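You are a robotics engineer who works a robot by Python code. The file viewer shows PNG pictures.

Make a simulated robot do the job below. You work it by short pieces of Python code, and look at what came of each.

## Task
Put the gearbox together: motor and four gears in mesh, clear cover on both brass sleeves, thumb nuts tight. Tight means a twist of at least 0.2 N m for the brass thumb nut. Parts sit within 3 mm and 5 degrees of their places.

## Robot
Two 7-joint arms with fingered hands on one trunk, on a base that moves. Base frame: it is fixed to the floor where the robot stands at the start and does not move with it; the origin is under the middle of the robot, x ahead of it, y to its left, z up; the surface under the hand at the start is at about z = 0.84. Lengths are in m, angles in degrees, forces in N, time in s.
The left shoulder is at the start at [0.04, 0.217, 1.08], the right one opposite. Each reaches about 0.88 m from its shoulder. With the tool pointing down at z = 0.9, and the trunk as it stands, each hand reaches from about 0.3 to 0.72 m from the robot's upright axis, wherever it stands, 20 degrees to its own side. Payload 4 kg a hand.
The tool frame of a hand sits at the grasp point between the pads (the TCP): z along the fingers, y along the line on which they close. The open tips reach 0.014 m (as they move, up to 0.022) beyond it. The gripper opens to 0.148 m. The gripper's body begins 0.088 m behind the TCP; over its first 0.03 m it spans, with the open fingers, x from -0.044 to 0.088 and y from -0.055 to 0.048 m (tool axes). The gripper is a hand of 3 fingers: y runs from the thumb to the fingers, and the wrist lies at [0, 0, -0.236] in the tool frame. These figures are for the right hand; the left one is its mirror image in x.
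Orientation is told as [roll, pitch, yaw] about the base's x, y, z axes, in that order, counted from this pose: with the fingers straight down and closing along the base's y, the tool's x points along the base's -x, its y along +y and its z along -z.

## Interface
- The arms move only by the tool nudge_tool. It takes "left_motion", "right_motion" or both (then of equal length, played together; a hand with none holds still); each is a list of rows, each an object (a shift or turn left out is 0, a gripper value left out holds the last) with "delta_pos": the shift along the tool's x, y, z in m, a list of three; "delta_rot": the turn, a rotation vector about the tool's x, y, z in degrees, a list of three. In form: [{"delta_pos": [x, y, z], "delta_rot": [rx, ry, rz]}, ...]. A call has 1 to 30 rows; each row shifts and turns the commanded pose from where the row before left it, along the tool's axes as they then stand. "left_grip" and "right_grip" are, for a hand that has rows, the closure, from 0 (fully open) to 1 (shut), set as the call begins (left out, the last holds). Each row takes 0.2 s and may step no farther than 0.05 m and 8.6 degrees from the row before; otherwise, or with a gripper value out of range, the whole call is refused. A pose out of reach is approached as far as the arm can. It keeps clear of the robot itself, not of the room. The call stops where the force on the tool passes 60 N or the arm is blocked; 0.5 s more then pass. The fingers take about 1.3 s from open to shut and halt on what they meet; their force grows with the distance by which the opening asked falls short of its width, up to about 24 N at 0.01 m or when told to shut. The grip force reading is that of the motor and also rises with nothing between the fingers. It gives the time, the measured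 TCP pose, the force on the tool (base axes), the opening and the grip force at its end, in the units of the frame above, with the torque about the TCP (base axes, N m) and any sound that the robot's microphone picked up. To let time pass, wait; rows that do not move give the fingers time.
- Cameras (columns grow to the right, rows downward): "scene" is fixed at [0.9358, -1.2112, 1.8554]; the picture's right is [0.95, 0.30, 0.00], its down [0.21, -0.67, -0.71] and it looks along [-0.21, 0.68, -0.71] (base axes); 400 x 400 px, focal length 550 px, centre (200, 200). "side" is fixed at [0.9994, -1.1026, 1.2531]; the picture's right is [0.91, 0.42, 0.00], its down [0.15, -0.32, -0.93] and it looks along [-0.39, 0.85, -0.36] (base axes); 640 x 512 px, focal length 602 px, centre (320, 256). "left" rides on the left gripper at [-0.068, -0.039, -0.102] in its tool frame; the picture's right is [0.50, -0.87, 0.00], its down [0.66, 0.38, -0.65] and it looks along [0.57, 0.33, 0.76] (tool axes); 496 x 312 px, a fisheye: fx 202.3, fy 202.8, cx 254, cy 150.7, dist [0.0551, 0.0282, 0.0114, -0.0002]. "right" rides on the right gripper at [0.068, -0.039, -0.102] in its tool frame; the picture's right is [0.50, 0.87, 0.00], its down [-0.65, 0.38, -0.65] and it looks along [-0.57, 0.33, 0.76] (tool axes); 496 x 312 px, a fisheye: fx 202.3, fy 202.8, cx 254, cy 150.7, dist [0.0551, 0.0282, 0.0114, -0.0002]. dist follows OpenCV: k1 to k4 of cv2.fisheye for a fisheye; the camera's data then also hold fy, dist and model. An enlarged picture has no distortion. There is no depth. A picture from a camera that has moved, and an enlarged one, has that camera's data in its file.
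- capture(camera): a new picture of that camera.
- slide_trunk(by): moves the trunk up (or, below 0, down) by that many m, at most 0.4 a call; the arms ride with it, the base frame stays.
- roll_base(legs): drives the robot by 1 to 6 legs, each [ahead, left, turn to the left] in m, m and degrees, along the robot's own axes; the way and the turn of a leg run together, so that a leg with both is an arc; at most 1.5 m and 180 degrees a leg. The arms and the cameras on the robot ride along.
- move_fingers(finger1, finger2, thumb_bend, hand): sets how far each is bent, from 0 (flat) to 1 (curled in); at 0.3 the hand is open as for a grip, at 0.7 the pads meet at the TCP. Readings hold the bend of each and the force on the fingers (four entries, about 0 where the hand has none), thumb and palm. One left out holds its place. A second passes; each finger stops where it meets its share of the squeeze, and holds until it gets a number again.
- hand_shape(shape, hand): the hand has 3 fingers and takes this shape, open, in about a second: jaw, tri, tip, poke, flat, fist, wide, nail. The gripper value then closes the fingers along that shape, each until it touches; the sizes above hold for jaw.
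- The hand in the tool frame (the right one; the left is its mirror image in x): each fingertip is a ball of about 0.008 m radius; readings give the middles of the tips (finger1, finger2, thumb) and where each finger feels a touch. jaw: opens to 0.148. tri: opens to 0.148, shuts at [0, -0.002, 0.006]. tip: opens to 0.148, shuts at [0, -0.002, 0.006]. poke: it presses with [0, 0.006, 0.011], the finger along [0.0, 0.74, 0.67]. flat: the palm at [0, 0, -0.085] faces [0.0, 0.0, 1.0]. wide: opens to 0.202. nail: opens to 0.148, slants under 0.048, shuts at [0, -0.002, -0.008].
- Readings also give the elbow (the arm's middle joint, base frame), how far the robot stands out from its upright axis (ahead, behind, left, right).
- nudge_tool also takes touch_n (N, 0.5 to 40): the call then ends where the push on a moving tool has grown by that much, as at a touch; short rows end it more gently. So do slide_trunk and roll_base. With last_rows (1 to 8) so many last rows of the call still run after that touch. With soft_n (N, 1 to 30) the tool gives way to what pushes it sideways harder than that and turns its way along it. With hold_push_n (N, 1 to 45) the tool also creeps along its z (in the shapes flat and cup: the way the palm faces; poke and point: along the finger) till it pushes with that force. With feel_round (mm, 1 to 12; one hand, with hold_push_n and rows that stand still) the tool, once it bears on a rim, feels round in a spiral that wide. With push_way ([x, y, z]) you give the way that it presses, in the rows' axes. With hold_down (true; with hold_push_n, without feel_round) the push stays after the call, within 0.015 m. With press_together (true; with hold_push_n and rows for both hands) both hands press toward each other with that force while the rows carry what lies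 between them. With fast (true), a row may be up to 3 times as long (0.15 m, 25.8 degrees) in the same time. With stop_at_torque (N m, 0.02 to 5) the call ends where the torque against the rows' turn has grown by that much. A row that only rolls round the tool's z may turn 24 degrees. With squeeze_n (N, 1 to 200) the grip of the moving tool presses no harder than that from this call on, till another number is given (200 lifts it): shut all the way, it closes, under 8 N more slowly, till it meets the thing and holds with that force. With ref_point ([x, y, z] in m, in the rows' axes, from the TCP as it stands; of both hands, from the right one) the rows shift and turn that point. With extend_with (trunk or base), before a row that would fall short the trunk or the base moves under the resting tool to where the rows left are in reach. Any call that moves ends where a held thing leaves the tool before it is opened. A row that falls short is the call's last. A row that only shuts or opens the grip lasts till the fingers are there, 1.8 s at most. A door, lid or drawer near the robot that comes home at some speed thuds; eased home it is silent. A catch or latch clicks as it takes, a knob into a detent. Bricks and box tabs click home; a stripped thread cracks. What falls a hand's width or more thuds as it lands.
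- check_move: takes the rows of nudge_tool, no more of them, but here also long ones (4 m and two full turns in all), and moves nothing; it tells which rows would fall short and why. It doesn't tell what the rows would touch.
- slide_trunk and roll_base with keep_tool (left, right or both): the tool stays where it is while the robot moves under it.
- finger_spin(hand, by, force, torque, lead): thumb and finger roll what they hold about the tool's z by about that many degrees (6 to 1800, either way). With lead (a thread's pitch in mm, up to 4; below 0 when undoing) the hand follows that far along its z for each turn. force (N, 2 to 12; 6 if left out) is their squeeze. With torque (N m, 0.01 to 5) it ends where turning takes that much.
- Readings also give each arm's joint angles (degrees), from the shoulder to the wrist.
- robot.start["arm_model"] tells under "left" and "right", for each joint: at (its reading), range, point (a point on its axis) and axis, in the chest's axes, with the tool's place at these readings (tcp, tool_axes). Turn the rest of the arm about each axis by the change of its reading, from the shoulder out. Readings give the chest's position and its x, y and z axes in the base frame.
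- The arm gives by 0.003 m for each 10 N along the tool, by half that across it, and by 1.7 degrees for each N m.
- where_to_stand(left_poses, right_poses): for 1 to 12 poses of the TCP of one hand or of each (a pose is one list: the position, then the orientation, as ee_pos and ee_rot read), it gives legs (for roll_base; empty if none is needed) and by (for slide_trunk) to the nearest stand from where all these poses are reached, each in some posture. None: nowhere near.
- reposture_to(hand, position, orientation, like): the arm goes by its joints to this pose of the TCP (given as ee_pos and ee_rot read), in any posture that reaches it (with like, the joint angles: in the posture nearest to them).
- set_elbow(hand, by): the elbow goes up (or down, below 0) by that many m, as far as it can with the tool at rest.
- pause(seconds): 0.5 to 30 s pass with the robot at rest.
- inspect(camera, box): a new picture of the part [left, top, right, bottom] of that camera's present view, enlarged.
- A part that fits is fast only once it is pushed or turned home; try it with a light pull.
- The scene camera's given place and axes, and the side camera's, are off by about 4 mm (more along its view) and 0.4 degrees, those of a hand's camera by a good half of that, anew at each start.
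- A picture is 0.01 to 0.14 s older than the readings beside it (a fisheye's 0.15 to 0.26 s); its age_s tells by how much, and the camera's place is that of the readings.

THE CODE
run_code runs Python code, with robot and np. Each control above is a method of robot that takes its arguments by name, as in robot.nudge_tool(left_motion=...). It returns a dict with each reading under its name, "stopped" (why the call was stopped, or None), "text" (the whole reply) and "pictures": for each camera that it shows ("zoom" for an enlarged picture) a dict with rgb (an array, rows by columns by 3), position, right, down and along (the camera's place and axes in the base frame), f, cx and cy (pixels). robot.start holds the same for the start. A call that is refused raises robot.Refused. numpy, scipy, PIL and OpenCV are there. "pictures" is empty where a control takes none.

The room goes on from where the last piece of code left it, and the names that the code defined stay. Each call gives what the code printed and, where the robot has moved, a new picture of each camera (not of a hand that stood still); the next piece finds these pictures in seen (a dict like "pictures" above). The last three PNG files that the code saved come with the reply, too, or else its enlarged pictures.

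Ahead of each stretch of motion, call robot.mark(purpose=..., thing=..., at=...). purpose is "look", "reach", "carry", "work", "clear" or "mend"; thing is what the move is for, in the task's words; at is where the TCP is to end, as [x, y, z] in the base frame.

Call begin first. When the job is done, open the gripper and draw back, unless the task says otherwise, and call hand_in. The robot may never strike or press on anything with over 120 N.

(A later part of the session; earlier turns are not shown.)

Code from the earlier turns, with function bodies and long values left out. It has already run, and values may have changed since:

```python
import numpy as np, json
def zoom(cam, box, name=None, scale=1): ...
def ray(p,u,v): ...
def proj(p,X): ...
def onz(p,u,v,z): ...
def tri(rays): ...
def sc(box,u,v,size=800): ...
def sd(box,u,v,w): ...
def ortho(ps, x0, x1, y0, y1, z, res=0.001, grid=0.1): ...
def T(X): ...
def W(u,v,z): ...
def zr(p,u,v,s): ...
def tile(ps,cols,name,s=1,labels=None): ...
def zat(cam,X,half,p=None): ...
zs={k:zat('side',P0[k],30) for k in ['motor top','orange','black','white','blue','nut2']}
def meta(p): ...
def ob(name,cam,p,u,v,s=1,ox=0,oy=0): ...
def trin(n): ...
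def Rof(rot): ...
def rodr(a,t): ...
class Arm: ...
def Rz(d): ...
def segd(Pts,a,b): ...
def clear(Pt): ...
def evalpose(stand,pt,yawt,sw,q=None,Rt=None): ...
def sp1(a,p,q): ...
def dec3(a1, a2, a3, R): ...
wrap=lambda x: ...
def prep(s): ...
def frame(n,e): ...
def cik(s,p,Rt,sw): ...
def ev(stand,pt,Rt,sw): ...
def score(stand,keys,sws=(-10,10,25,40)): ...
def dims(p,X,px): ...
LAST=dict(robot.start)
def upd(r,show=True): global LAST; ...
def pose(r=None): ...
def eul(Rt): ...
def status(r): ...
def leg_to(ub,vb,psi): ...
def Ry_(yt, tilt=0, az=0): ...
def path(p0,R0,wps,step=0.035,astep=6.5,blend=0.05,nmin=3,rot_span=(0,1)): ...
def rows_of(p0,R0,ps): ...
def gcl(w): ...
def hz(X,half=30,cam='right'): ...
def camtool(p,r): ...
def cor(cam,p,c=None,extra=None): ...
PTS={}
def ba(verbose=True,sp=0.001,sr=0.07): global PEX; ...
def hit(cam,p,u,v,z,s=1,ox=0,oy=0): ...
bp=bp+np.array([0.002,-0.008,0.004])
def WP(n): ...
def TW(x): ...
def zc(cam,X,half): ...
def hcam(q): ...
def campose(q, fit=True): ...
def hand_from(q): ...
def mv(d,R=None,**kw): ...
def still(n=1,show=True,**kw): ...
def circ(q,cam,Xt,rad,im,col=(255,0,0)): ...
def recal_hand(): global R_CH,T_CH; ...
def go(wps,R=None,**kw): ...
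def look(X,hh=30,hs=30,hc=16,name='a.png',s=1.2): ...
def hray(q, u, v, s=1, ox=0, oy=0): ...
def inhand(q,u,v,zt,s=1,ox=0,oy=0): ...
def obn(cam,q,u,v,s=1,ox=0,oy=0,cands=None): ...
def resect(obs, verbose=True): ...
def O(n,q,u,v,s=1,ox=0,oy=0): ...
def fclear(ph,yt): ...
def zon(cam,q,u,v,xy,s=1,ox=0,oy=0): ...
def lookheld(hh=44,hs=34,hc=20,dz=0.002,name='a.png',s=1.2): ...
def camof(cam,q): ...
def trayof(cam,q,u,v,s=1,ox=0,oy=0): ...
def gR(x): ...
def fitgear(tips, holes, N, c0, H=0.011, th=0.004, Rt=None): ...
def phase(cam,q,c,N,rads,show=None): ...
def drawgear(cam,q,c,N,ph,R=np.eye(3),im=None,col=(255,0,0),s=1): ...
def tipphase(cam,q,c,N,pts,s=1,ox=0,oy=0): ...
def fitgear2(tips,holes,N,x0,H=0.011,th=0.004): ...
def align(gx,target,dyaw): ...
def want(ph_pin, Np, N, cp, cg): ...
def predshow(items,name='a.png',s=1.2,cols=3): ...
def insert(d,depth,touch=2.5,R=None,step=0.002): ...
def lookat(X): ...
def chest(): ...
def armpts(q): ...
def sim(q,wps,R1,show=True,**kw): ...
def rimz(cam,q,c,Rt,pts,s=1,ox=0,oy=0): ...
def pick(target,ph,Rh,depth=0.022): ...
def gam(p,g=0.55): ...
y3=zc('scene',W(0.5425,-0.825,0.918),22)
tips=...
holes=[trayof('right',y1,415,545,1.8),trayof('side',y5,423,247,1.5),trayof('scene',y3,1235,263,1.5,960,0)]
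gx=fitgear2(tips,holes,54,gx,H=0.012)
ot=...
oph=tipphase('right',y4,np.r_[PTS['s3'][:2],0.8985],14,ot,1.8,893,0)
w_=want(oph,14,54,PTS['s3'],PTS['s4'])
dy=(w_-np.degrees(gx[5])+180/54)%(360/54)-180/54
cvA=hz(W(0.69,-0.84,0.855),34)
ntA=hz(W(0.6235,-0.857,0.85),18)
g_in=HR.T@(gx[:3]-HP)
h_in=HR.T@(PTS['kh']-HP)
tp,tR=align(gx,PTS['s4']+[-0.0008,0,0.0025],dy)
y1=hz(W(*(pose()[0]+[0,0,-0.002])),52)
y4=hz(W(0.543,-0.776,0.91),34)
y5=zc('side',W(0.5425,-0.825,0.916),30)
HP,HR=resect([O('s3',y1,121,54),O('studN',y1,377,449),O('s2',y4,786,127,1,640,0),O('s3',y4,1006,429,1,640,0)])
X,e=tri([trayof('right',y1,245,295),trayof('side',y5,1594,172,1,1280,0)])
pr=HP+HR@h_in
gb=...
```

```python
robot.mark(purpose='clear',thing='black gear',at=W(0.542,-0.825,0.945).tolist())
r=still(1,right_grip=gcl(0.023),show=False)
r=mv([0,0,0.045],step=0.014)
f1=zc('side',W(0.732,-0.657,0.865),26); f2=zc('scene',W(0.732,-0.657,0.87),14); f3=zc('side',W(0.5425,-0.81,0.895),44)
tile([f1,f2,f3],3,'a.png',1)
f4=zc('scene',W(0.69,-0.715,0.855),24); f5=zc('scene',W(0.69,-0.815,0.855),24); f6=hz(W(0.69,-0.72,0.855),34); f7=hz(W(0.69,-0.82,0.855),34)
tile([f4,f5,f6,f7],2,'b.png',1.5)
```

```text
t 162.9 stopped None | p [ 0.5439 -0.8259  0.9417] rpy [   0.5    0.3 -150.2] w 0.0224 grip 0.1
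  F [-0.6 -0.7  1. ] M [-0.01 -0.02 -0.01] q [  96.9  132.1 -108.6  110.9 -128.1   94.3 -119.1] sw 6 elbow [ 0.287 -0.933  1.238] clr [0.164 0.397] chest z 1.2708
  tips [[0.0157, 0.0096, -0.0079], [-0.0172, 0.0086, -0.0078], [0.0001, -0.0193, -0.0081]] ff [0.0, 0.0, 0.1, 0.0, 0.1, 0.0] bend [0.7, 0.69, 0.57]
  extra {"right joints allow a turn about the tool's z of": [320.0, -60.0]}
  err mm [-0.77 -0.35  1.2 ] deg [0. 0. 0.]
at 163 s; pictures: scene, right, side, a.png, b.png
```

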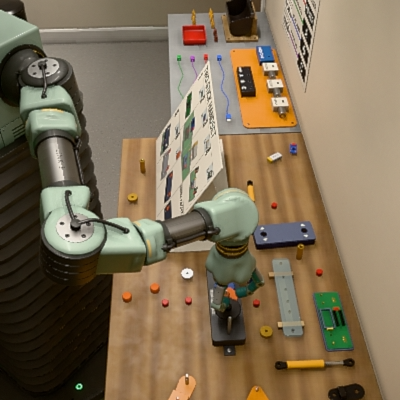

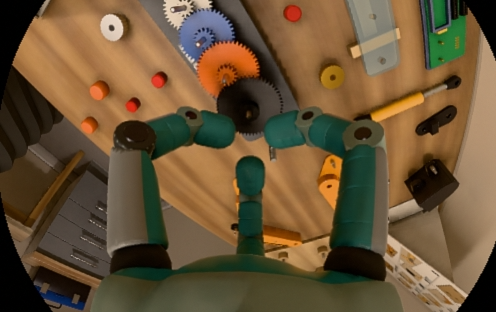

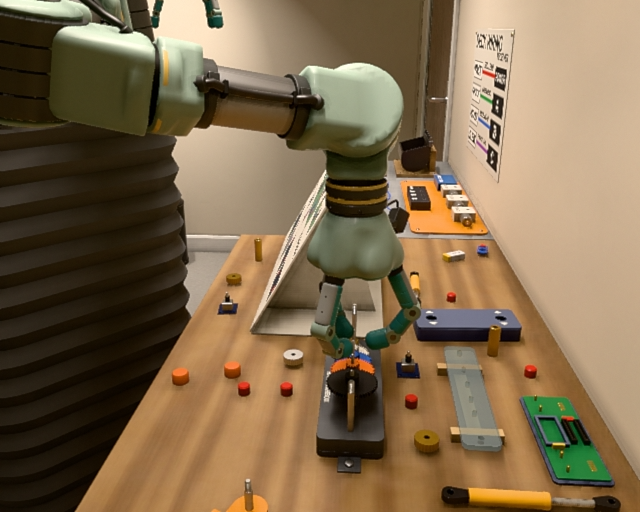

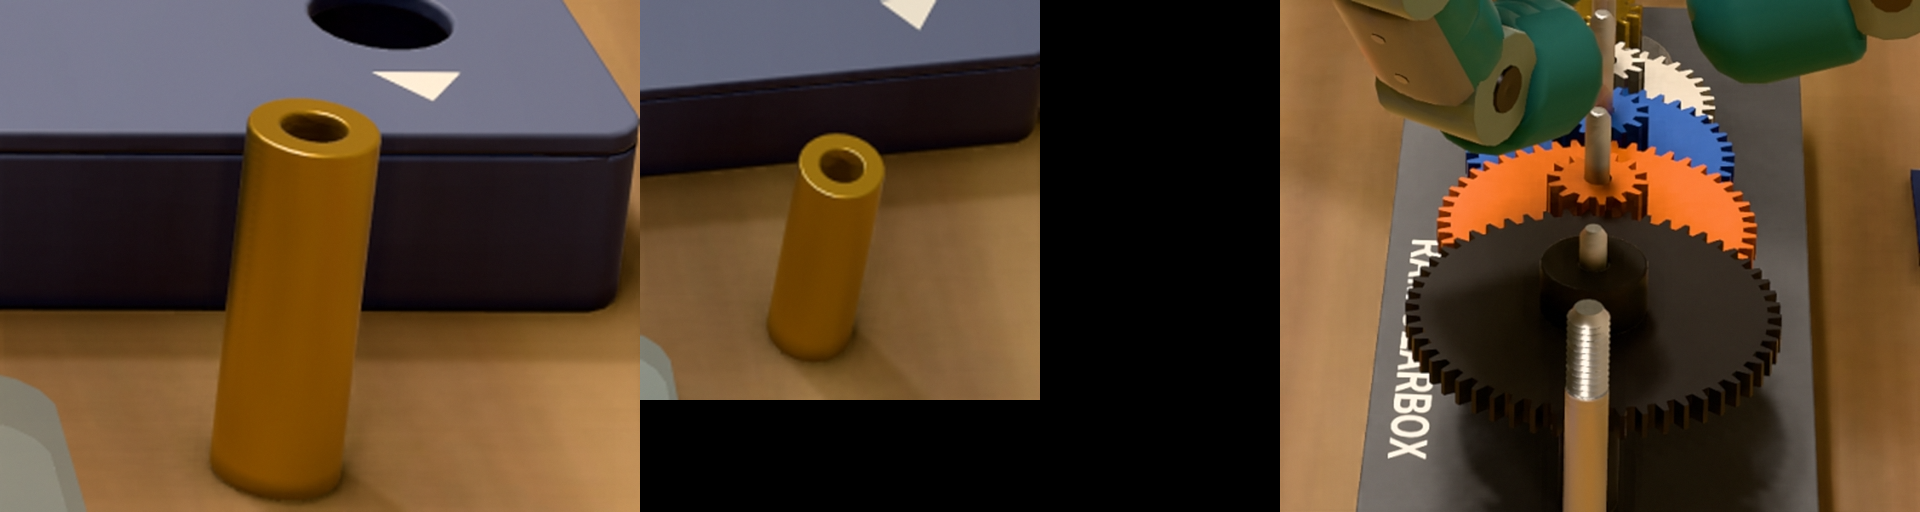

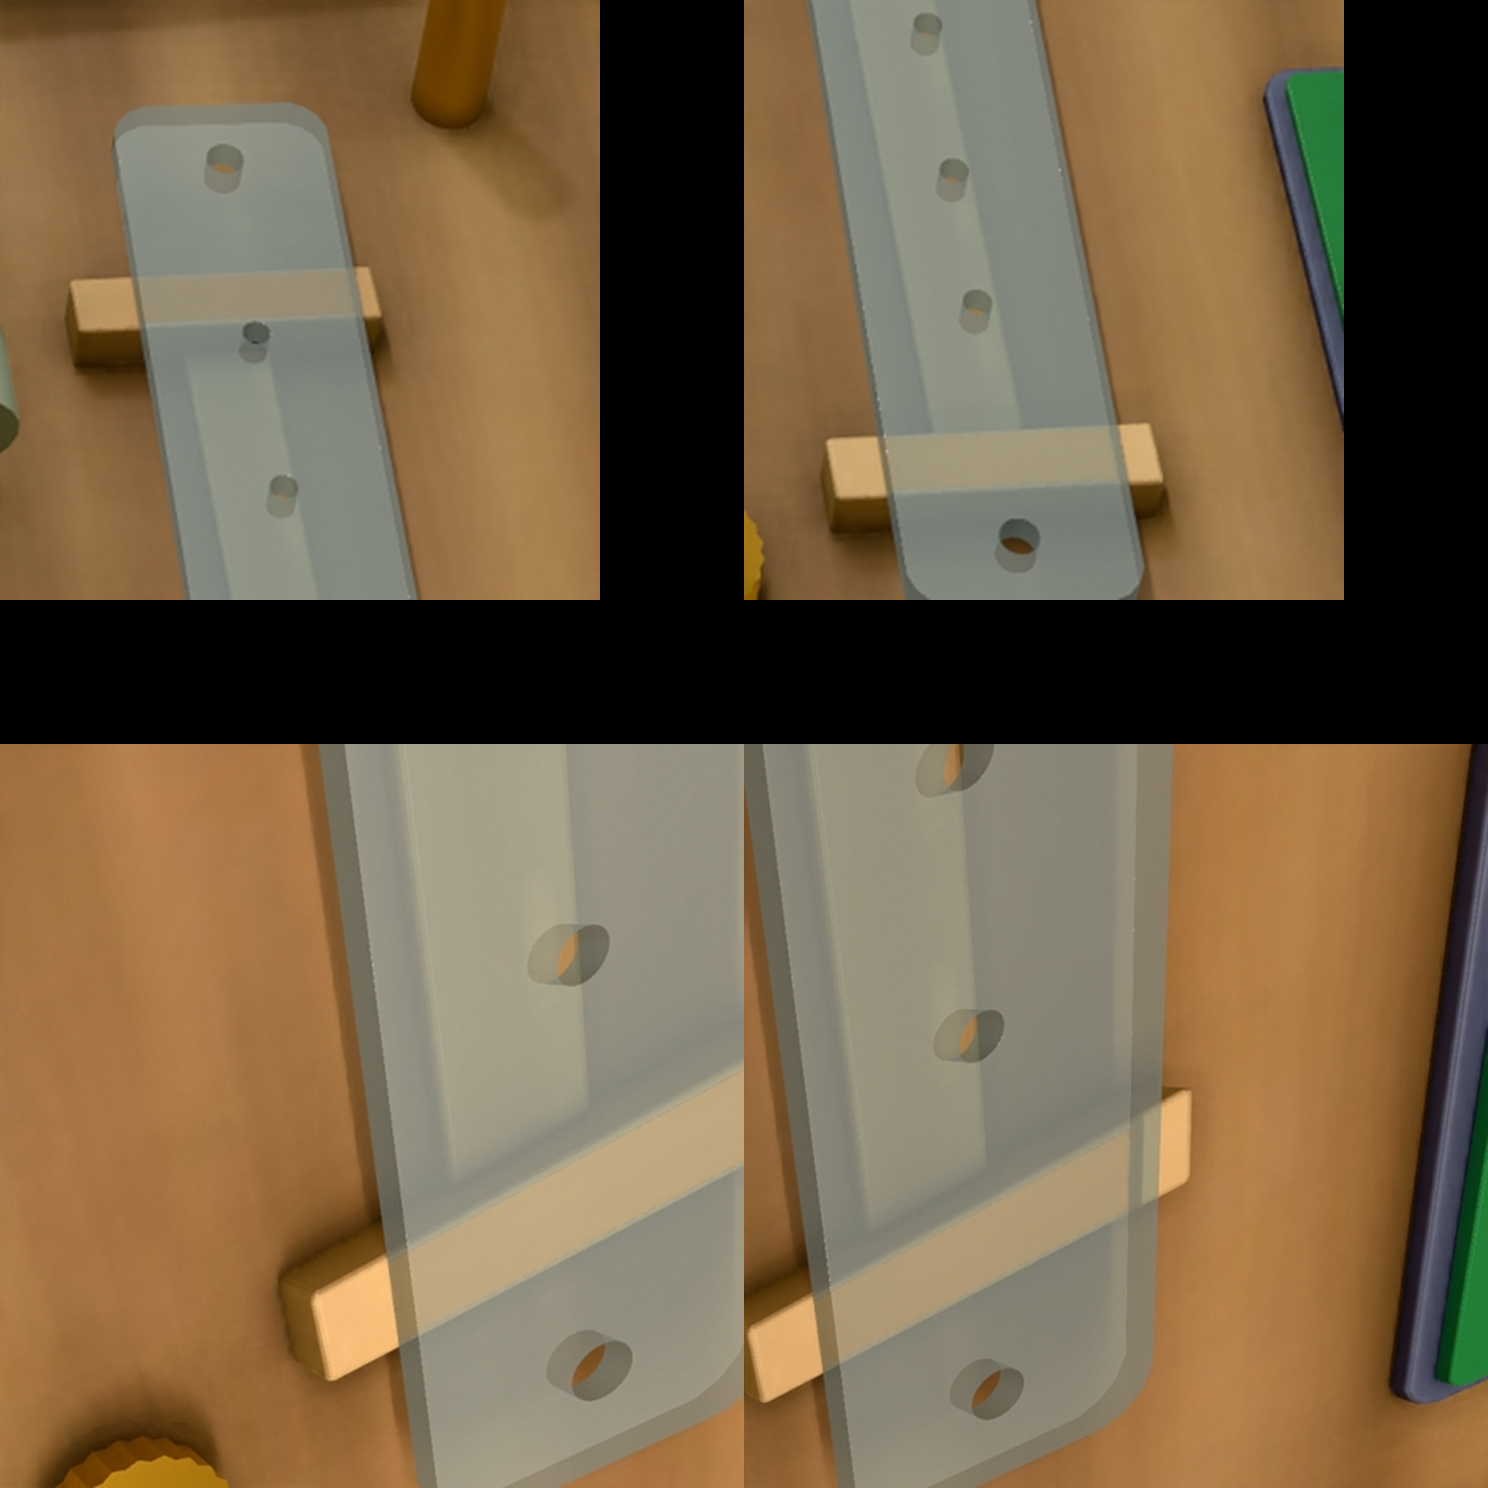

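```python
ob('sl2','side',f1,314,127); ob('sl2','scene',f2,842,165,1,640,0)
ob('cv4','scene',f5,977,303,1.5,744,0); ob('cv5','scene',f5,1020,537,1.5,744,0)
ob('cv4','right',cvA,189,287,1.5); ob('cv5','right',cvA,181,640,1.5)
ba(False); recal_hand()
for n in ('sl2','nut2','cv4','cv5'): print(n,PTS[n])
print('black bottom z',rimz('side',f3,PTS['s4'],0.02775,[(1473,410),(1492,419),(1512,426),(1533,431),(1645,434),(1667,429),(1688,423),(1708,414)],1,1280,0))
zc_=(PTS['cv4'][2]+PTS['cv5'][2])/2
CH=np.array([hit('scene',f4,225,159,zc_,1.5),hit('scene',f4,256,332,zc_,1.5),hit('scene',f4,284,489,zc_,1.5),hit('scene',f5,954,172,zc_,1.5,744,0),hit('scene',f5,977,303,zc_,1.5,744,0),hit('scene',f5,1020,537,zc_,1.5,744,0)])
print(CH,np.round(np.linalg.norm(np.diff(CH,axis=0),axis=1)*1000,1))
BS=np.array([PTS[n] for n in ('studF','s1','s2','s3','s4','studN')]); print(np.round(-np.diff(BS[:,1])*1000,1))
print('thick',zon('scene',f4,222,176,CH[0],1.5),zon('scene',f5,1017,555,CH[5],1.5,744,0))
print('edges',[hit('scene',f5,u,v,zc_,1.5,744,0) for u,v in ((862,300),(1088,300))])
print('sleeve foot',zon('side',f1,278,470,PTS['sl2']),dims(f1,WP('sl2'),133))
```

```text
hand centre [-0.0005  0.0001]
sl2 [ 0.7298 -0.6578  0.8814]
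nut2 [ 0.622  -0.8565  0.8514]
cv4 [ 0.6782 -0.8144  0.856 ]
cv5 [ 0.6771 -0.8604  0.8559]
black bottom z [np.float64(0.8926), np.float64(0.8925), np.float64(0.8924), np.float64(0.8924), np.float64(0.8926), np.float64(0.8928), np.float64(0.8929), np.float64(0.8932)]
[[ 0.6813 -0.6823  0.856 ]
 [ 0.6804 -0.7221  0.856 ]
 [ 0.6795 -0.7567  0.856 ]
 [ 0.6788 -0.7876  0.856 ]
 [ 0.6781 -0.8145  0.856 ]
 [ 0.6772 -0.8604  0.856 ]] [39.8 34.6 30.9 26.9 46. ]
[46.1 26.9 31.1 33.8 40. ]
thick [ 0.6813 -0.6823  0.8509] [ 0.6773 -0.8605  0.8505]
edges [array([ 0.6585, -0.8127,  0.856 ]), array([ 0.6972, -0.815 ,  0.856 ])]
sleeve foot [ 0.7301 -0.6579  0.8391] 0.014329335843651208
at 163 s; pictures: none, as the robot has not moved
```

```python
S2=PTS['sl2']
robot.mark(purpose='reach',thing='brass sleeve',at=W(S2[0],S2[1],0.8674).tolist())
wp=[(0.66,-0.76,0.95),(S2[0],S2[1],0.935),(S2[0],S2[1],0.895)]
q2=sim(np.array(LAST['right_joint angles']),wp,Ry_(92)); sim(q2,[(S2[0],S2[1],0.867)],Ry_(92))
r=go(wp,Ry_(92),step=0.02,astep=7.5,rot_span=(0,0.8),blend=0.04,width=0.025,still=1)
y1,y2,y3=look(S2,hh=30,hs=40,hc=20,s=1)
```

```text
end q [ 116.   86. -147.   78. -101.   71.   16.] sw 27 err 0.0002 clear end 0.097 worst 0.097
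end q [ 108.   83. -147.   76.  -93.   62.   17.] sw 36 err 0.0001 clear end 0.085 worst 0.085
t 167.9 stopped None | p [ 0.7296 -0.6592  0.8944] rpy [ 0.1 -0.2 91.8] w 0.0239 grip 0.0
  F [ 0.3 -0.8  0.1] M [ 0.01 -0.   -0.01] q [ 112.3   88.6 -140.5   79.7 -104.1   73.2   15.6] sw 24 elbow [ 0.514 -0.789  1.257] clr [0.098 0.183] chest z 1.2684
  tips [[0.0167, 0.0094, -0.0078], [-0.018, 0.0101, -0.0077], [0.0003, -0.0196, -0.0077]] ff [0.1, 0.1, 0.1, 0.0, 0.0, 0.0] bend [0.69, 0.68, 0.57]
  extra {"right joints allow a turn about the tool's z of": [150.0, -180.0]}
  err mm [-0.21 -1.42 -0.6 ] deg [ 0.2   0.11 -0.2 ]
at 168 s; pictures: scene, right, side, a.png
```

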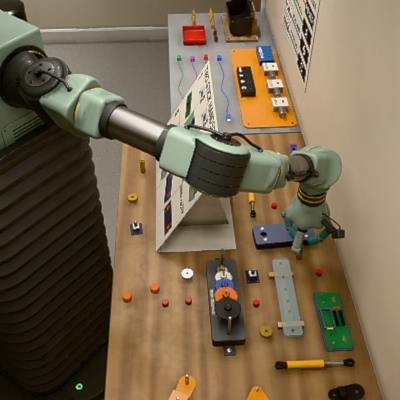

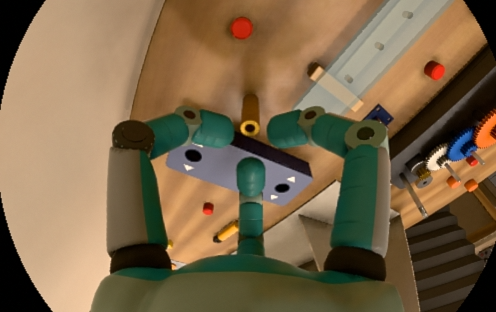

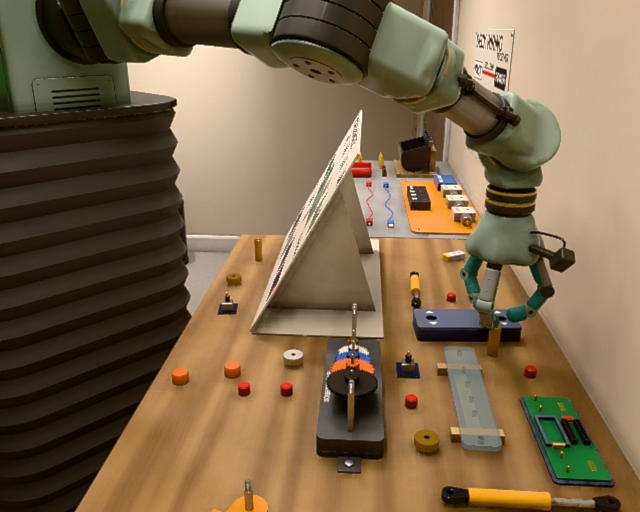

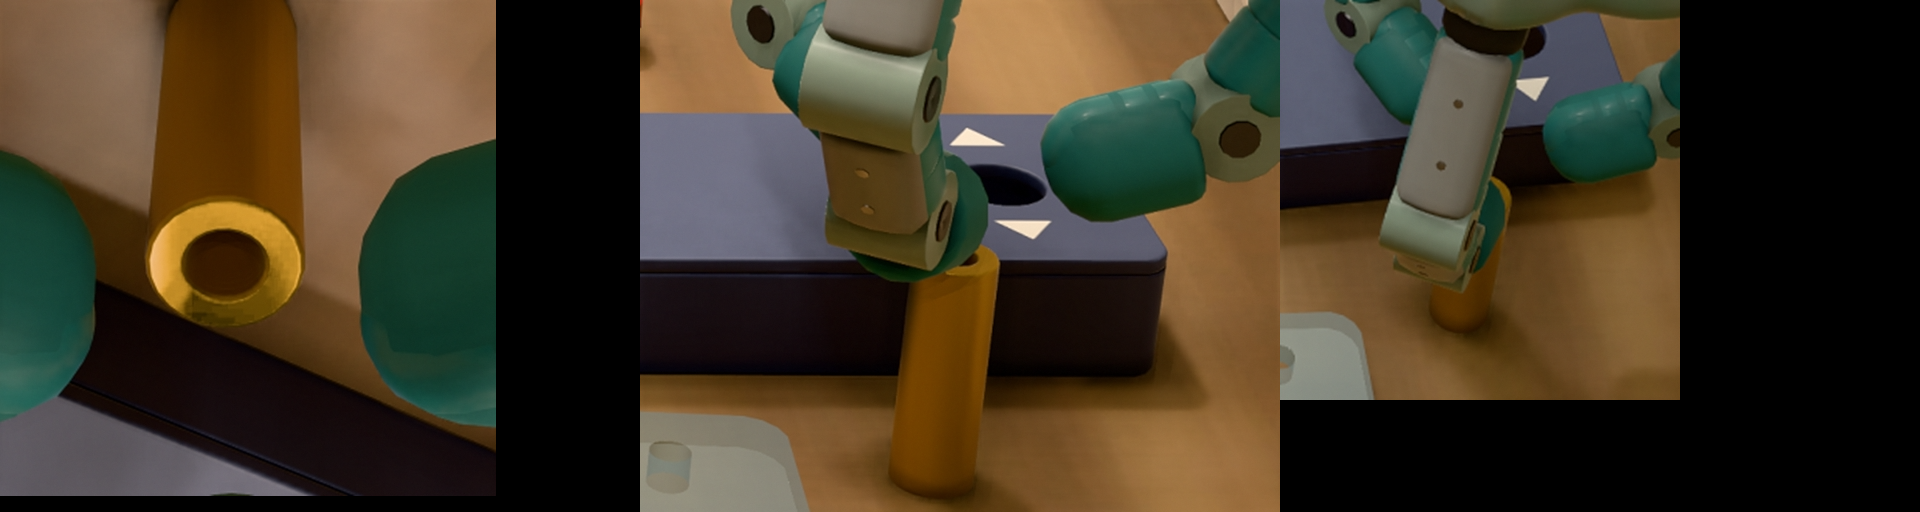

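```python
ph,Rh=resect([O('sl2',y1,225,263)]); print(ph,pose()[0]); d=S2-ph
r=mv([d[0],d[1],0.8674-ph[2]],step=0.008,still=1)
y1=hz(W(*S2),26); y2=hz(W(0.68,-0.70,0.856),26); tile([y1,y2],2,'a.png')
```

```text
pose fix [-0.49 -0.19  0.05] [-0.  0.  0.] res mm [0.01]
[ 0.7289 -0.6576  0.8945] [ 0.7296 -0.6592  0.8944]
t 169.5 stopped None | p [ 0.7311 -0.6567  0.868 ] rpy [ 0.1 -0.2 91.8] w 0.0239 grip 0.1
  F [-0.   0.4 -0.5] M [-0.03  0.01 -0.01] q [ 105.2   85.4 -140.7   77.   -96.9   65.1   16.6] sw 31 elbow [ 0.523 -0.774  1.26 ] clr [0.087 0.173] chest z 1.2674
  tips [[0.0167, 0.0094, -0.0078], [-0.018, 0.0101, -0.0077], [0.0003, -0.0196, -0.0077]] ff [0.1, 0.0, 0.0, 0.1, 0.1, 0.0] bend [0.69, 0.68, 0.57]
  extra {"right joints allow a turn about the tool's z of": [150.0, -180.0]}
  err mm [0.66 2.81 0.69] deg [0. 0. 0.]
at 170 s; pictures: scene, right, side, a.png
```

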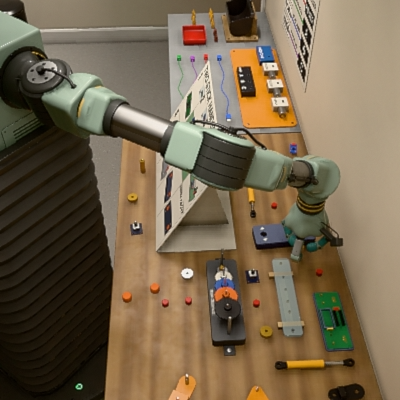

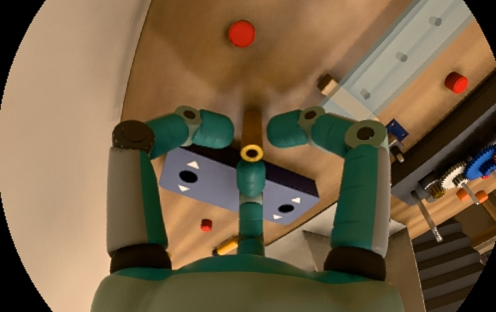

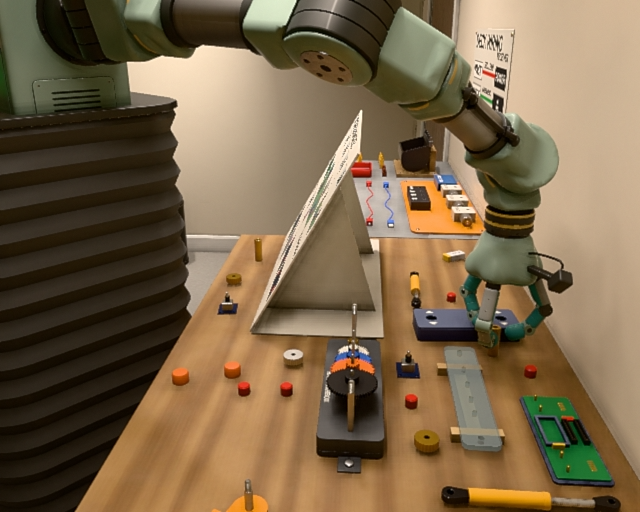

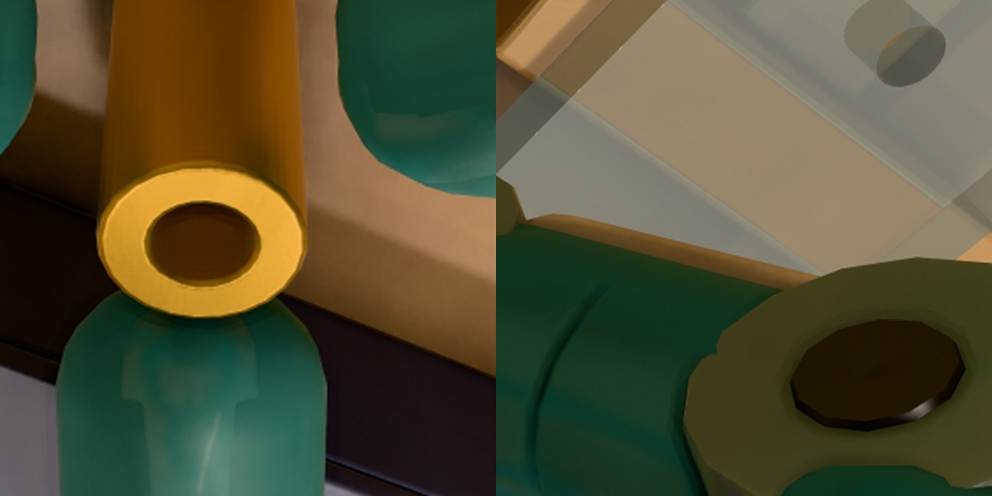

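```python
ph,Rh=resect([O('sl2',y1,203,242)]); d=S2-ph; print(ph,np.round(d*1000,1))
p0,R0=pose()
rows=rows_of(p0,R0,[(p0+[d[0],d[1],0],R0)]*6)
r=upd(robot.nudge_tool(right_motion=rows,right_grip=1.0,squeeze_n=7))
robot.mark(purpose='carry',thing='brass sleeve',at=W(0.5428,-0.687,0.892).tolist())
if sum(r['right_finger forces'])<6: r=still(2)
r=mv([0,0,0.014],step=0.005)
y1,y2,y3=lookheld(hh=40,hs=40,hc=22,dz=-0.008,s=1)
```

```text
pose fix [-1.6  -0.02  0.73] [-0.    0.02  0.01] res mm [0.03]
[ 0.7305 -0.6568  0.8686] [-0.7 -1.  12.7]
t 171.0 stopped None | p [ 0.7289 -0.6579  0.868 ] rpy [ 0.1 -0.2 91.8] w 0.0108 grip 6.7
  F [-0.9 -0.2 -0.2] M [ 0.03  0.01 -0.03] q [ 105.1   85.5 -140.7   77.1  -97.    65.    16.7] sw 31 elbow [ 0.523 -0.774  1.26 ] clr [0.087 0.174] chest z 1.2674
  tips [[0.0112, 0.0057, -0.0084], [-0.0123, 0.0057, -0.0081], [0.0, -0.0126, -0.009]] ff [5.5, 5.5, 0.0, 0.1, 4.8, 0.0] bend [0.73, 0.72, 0.6]
  extra {'left_mean force': [0.27, 0.4, -0.32], 'right_mean force': [-0.09, -0.16, 0.33], 'right_touch': [[0.0063, 0.0028, -0.0078], [-0.0069, 0.0028, -0.0099], [-0.0001, -0.0066, -0.0089]], "right joints allow a turn about the tool's z of": [150.0, -180.0]}
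t 172.5 stopped None | p [ 0.7285 -0.6582  0.8803] rpy [ 0.1 -0.2 91.8] w 0.0108 grip 7.1
  F [ 0.3  0.1 -1.2] M [ 0.    0.   -0.02] q [ 107.3   87.8 -137.8   78.8 -102.    70.5   16. ] sw 26 elbow [ 0.515 -0.785  1.252] clr [0.093 0.18 ] chest z 1.264
  tips [[0.0112, 0.0057, -0.0084], [-0.0123, 0.0057, -0.0081], [0.0, -0.0126, -0.009]] ff [5.5, 5.5, 0.0, 0.0, 4.8, 0.0] bend [0.73, 0.72, 0.6]
  extra {'right_touch': [[0.0061, 0.0029, -0.0082], [-0.0071, 0.0032, -0.0087], [0.0, -0.0073, -0.0095]], "right joints allow a turn about the tool's z of": [150.0, -180.0]}
  err mm [-0.42 -0.27 -1.7 ] deg [0. 0. 0.]
at 173 s; pictures: scene, right, side, a.png
```

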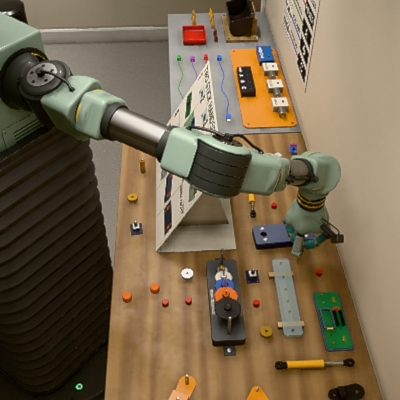

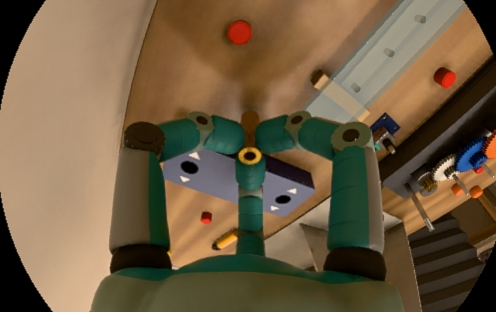

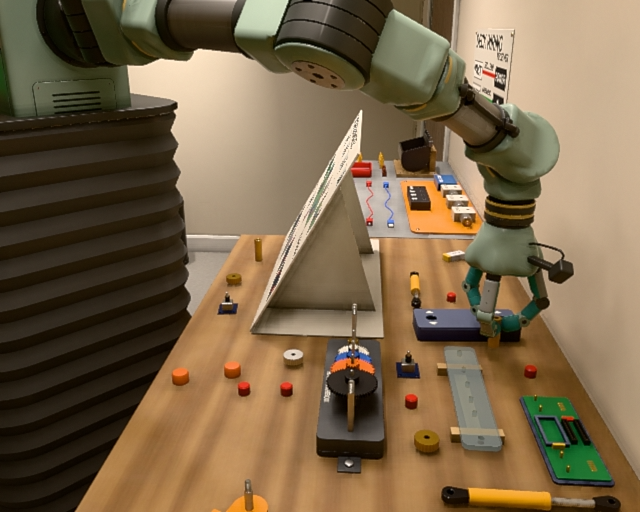

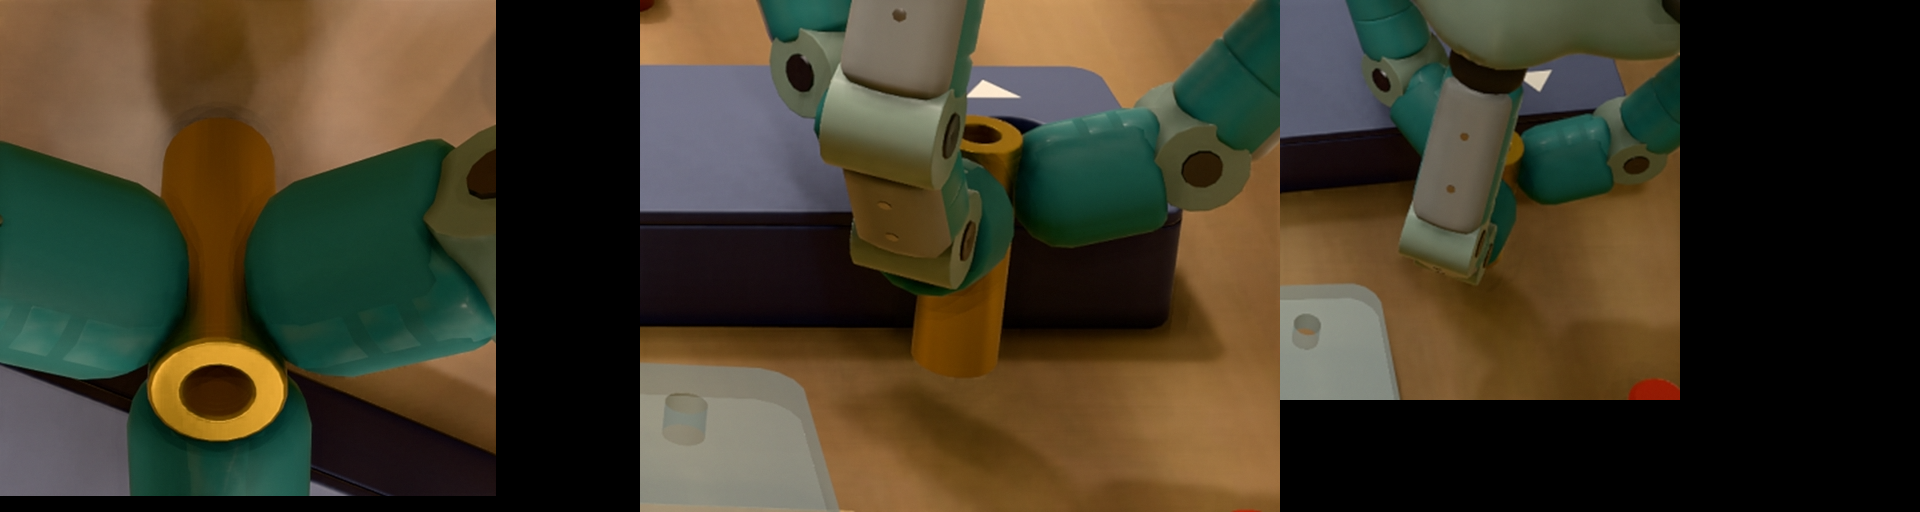

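```python
print(pose())
print(PTS)
```

```text
(array([ 0.7285, -0.6582,  0.8803]), array([[ 0.0314, -0.9995, -0.0019],
       [-0.9995, -0.0314,  0.0034],
       [-0.0035,  0.0017, -1.    ]]))
{'studF': array([ 0.5426, -0.6873,  0.9218]), 's1': array([ 0.5425, -0.7334,  0.9101]), 's2': array([ 0.5423, -0.7603,  0.9098]), 's3': array([ 0.5422, -0.7914,  0.9098]), 's4': array([ 0.542 , -0.8252,  0.9099]), 'studN': array([ 0.542 , -0.8652,  0.9218]), 'pFL': array([ 0.5295, -0.6986,  0.8623]), 'pFR': array([ 0.5556, -0.6987,  0.8624]), 'pNL': array([ 0.5295, -0.7197,  0.8624]), 'pNR': array([ 0.5556, -0.7201,  0.8626]), 'motor': array([ 0.6546, -0.2473,  0.876 ]), 'boardB': array([ 0.5843, -0.6238,  0.8419]), 'orange': array([ 0.6472, -0.3181,  0.8514]), 'scrR': array([ 0.8069, -0.1423,  0.847 ]), 'sock': array([ 0.7886, -0.0636,  0.8703]), 'shtip': array([ 0.7792, -0.1296,  0.858 ]), 'scrL': array([ 0.6718, -0.1418,  0.8467]), 'black': array([ 0.7299, -0.417 ,  0.8512]), 'capF1': array([ 0.6076, -0.2588,  0.9339]), 'capT': array([ 0.6735, -0.2791,  0.9386]), 'capF2': array([ 0.6774, -0.1999,  0.9341]), 'motor2': array([ 0.7472, -0.237 ,  0.8761]), 'capF1b': array([ 0.7096, -0.2572,  0.9254]), 'capTb': array([ 0.7753, -0.2666,  0.9239]), 'blue': array([ 0.4264, -0.876 ,  0.8505]), 'white': array([ 0.7896, -0.5144,  0.8513]), 'mA': array([ 0.5509, -0.716 ,  0.9227]), 'mB': array([ 0.5356, -0.717 ,  0.9226]), 'mA2': array([ 0.5511, -0.7155,  0.9483]), 'poster': array([ 0.8311, -0.1382,  0.9499]), 'pinion': array([ 0.5428, -0.7093,  0.8832]), 'bh': array([ 0.5391, -0.7594,  0.9276]), 'oh': array([ 0.5389, -0.7911,  0.9282]), 'kh': array([ 0.5378, -0.8272,  0.9306]), 'sl2': array([ 0.7298, -0.6578,  0.8814]), 'nut2': array([ 0.622 , -0.8565,  0.8514]), 'cv4': array([ 0.6782, -0.8144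,  0.856 ]), 'cv5': array([ 0.6771, -0.8604,  0.8559])}
at 173 s; pictures: none, as the robot has not moved
```

```python
a=robot.capture(camera='side')['pictures']['side']; b=robot.capture(camera='scene')['pictures']['scene']; c=robot.capture(camera='right')['pictures']['right']
tile([a,b,c],3,'a.png',1)
lookheld(name='b.png',s=1)
```

```text
at 173 s; pictures: a.png, b.png
```

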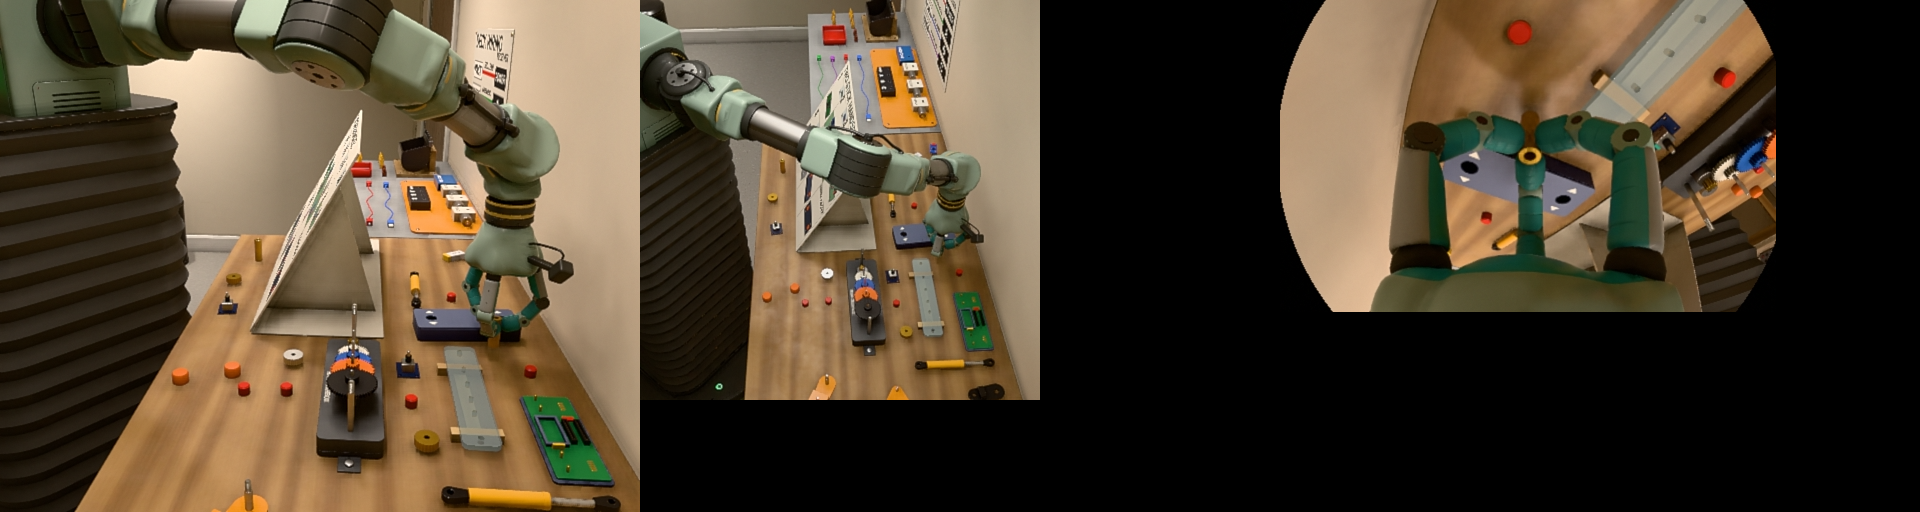

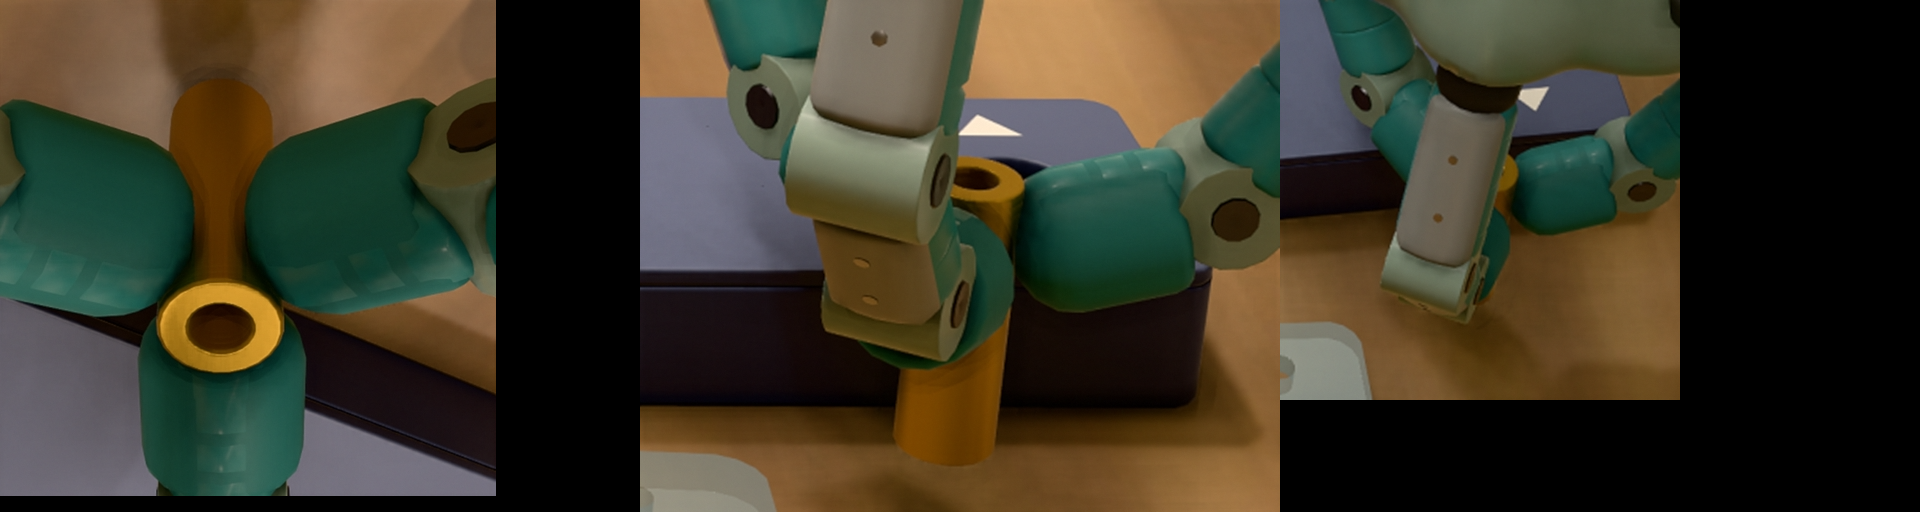

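```python
ha,sa,ca_=lookheld(name='b.png',s=1)
p,R=pose()
for nm,(u1,v1),(u2,v2) in (('top',(221,327),(977,179)),('bot',(221,122),(945,442))):
    X,e=tri([trayof('right',ha,u1,v1),trayof('side',sa,u2,v2,1,640)])
    print(nm,np.round(X,4),np.round(np.array(e)*1000,2),'tool',np.round(R.T@(X-p)*1000,2))
# top and bottom with known heights
for nm,(u1,v1),z in (('top',(221,327),-0.013),('bot',(221,122),0.029)):
    o,d=trayof('right',ha,u1,v1); o=R.T@(o-p); d=R.T@d; t=(z-o[2])/d[2]; print(nm,np.round((o+t*d)*1000,2))
q=np.array(LAST['right_joint angles'])
wps=[(0.728,-0.662,0.93),(0.66,-0.71,0.962),(0.58,-0.70,0.96),(0.5426,-0.6873,0.957)]
sim(q,wps,Ry_(105))
print(bp.shape, bp.min(0),bp.max(0))
import os
os.remove('b.png')
```

```text
top [ 0.73  -0.658  0.895] [0. 0.] tool [ -0.18  -1.5  -14.71]
bot [ 0.7302 -0.6571  0.8525] [0.16 0.16] tool [-0.97 -1.78 27.77]
top [ -1.57  -0.75 -13.  ]
bot [-1.53 -1.57 29.  ]
end q [ 107.  120. -113.  127. -136.  108.    8.] sw -2 err 0.0000 clear end 0.055 worst 0.055
(616, 3) [ 0.393 -0.624  0.841] [ 0.585 -0.198  1.107]
at 173 s; pictures: 459_zoom.png, 460_zoom.png, 461_zoom.png
```

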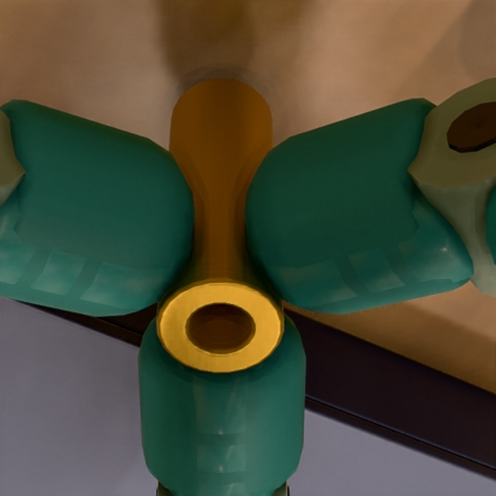

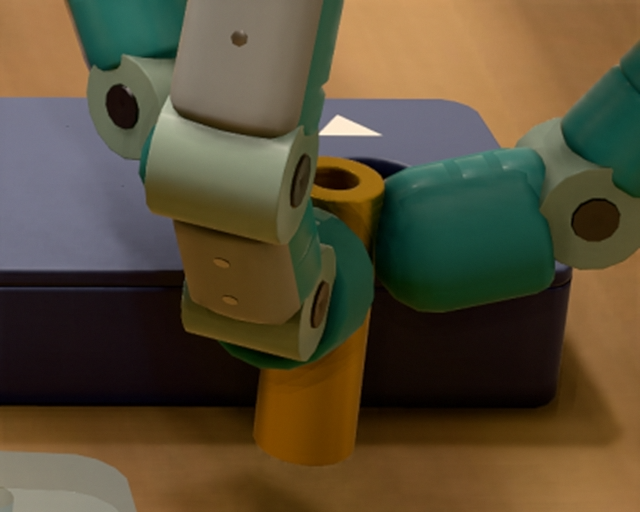

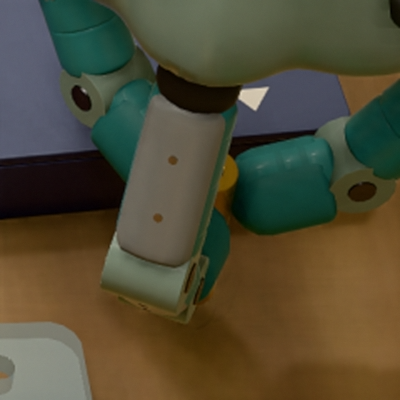

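```python
SB=np.array([-0.0010,-0.0018,0.0278]); ST=np.array([-0.0002,-0.0015,-0.0147])
Rg=Ry_(105)
tgt=PTS['studF']+[0,0,0.007]-Rg@SB
print(tgt)
robot.mark(purpose='carry',thing='brass sleeve',at=W(tgt[0],tgt[1],0.891).tolist())
wps=[(0.728,-0.662,0.925),(0.66,-0.705,0.962),(0.585,-0.698,0.96),tuple(tgt+[0,-0.001,0.001])]
go(wps,Rg,step=0.03,still=1)
X=PTS['studF']+[0,0,0.004]
ha,sa,ca_=look(X,40,30,16,s=1)
```

```text
[ 0.5411 -0.6887  0.9566]
t 175.3 stopped None | p [ 0.544  -0.6934  0.9579] rpy [ -0.2   0.2 105.1] w 0.0108 grip 7.0
  F [-0.3 -0.1  0.2] M [ 0.    0.01 -0.03] q [ 101.8  120.1 -110.5  126.4 -133.3  102.8    9.1] sw 2 elbow [ 0.362 -0.908  1.223] clr [0.063 0.345] chest z 1.2671
  tips [[0.0112, 0.0057, -0.0084], [-0.0104, 0.0062, -0.0097], [0.0, -0.0126, -0.009]] ff [5.3, 5.3, 0.0, 0.0, 4.8, 0.0] bend [0.73, 0.72, 0.6]
  extra {'right_touch': [[0.0063, 0.0026, -0.0079], [-0.0071, 0.0029, -0.0087], [0.0004, -0.0069, -0.009]], "right joints allow a turn about the tool's z of": [190.0, -200.0]}
  err mm [ 2.93 -3.64  0.3 ] deg [-0.14 -0.25  0.1 ]
at 175 s; pictures: scene, right, side, a.png
```

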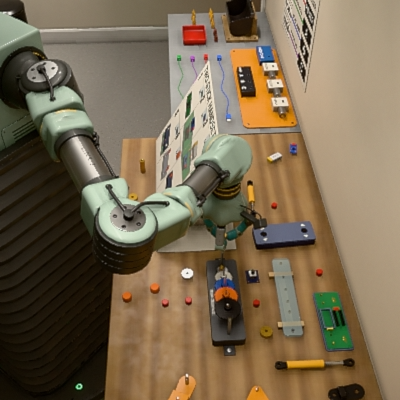

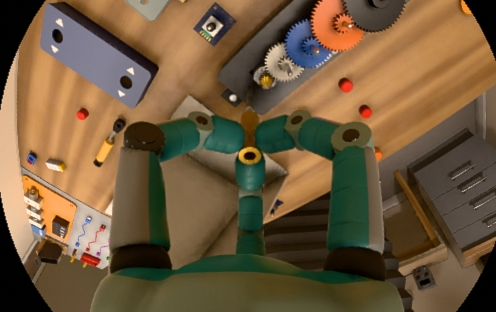

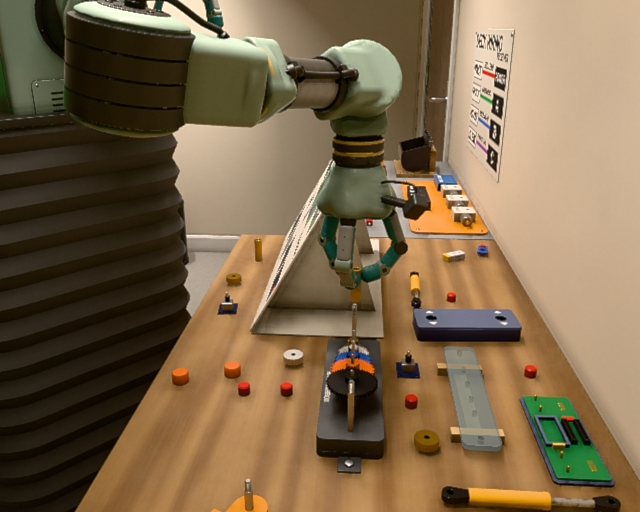

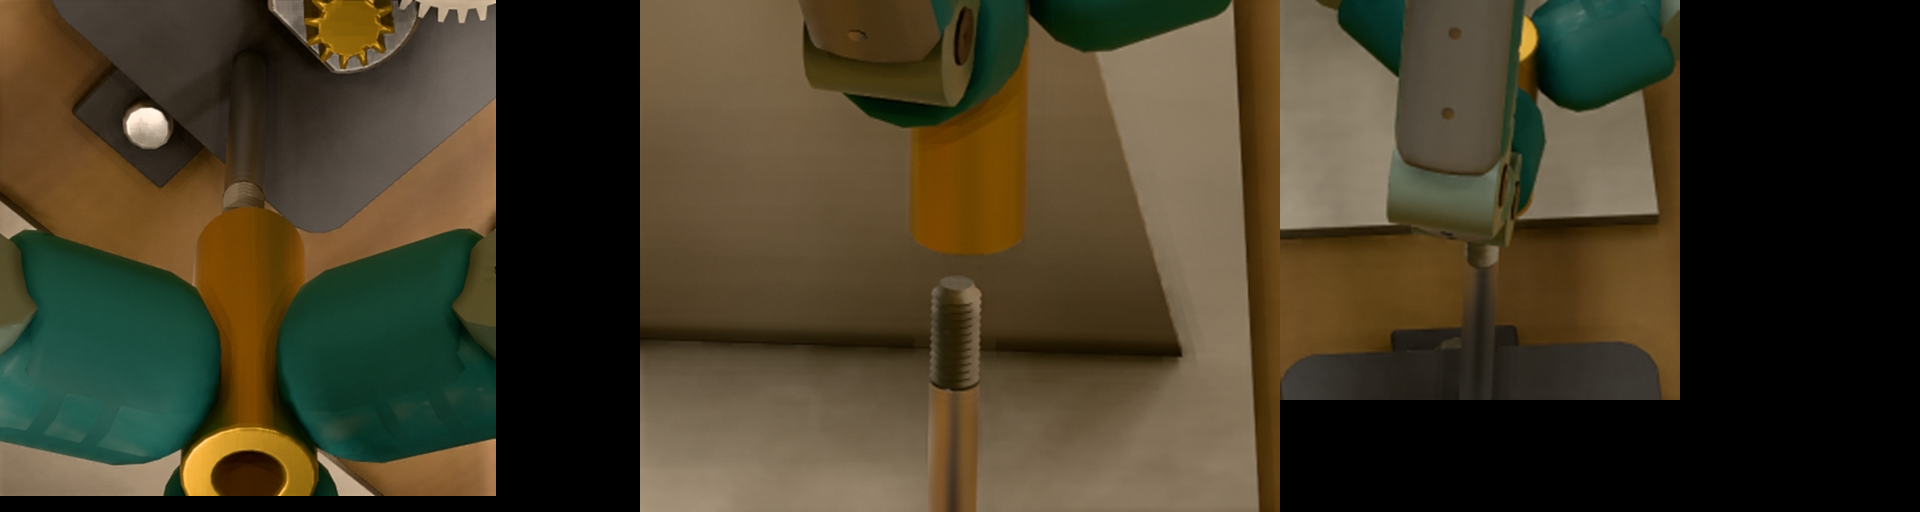

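```python
h2=hz(W(*PTS['s2']),50)
tile([ha,h2],2,'a.png',1.8)
for n in ['studF','s1','s2','s3','pinion']:
    print(n,np.round(np.array(proj(cor('right',h2),WP(n)))*1.8+[496*1.8,0],1),np.round(np.array(proj(cor('right',ha),WP(n)))*1.8,1), np.round(proj(cor('side',sa),WP(n)),1))
```

```text
studF [ 779.6 1006.3] [424.8 445.5] [317.  285.9]
s1 [1053.9  716.8] [891.8 -47.5] [307.9 553.3]
s2 [1252.1  539.3] [1229.2 -349.7] [302.4 670.3]
s3 [1530.4  289.8] [1703.1 -774.4] [296.7 814. ]
pinion [893.1 768.8] [618.1  41. ] [309.4 659.7]
at 175 s; pictures: a.png
```

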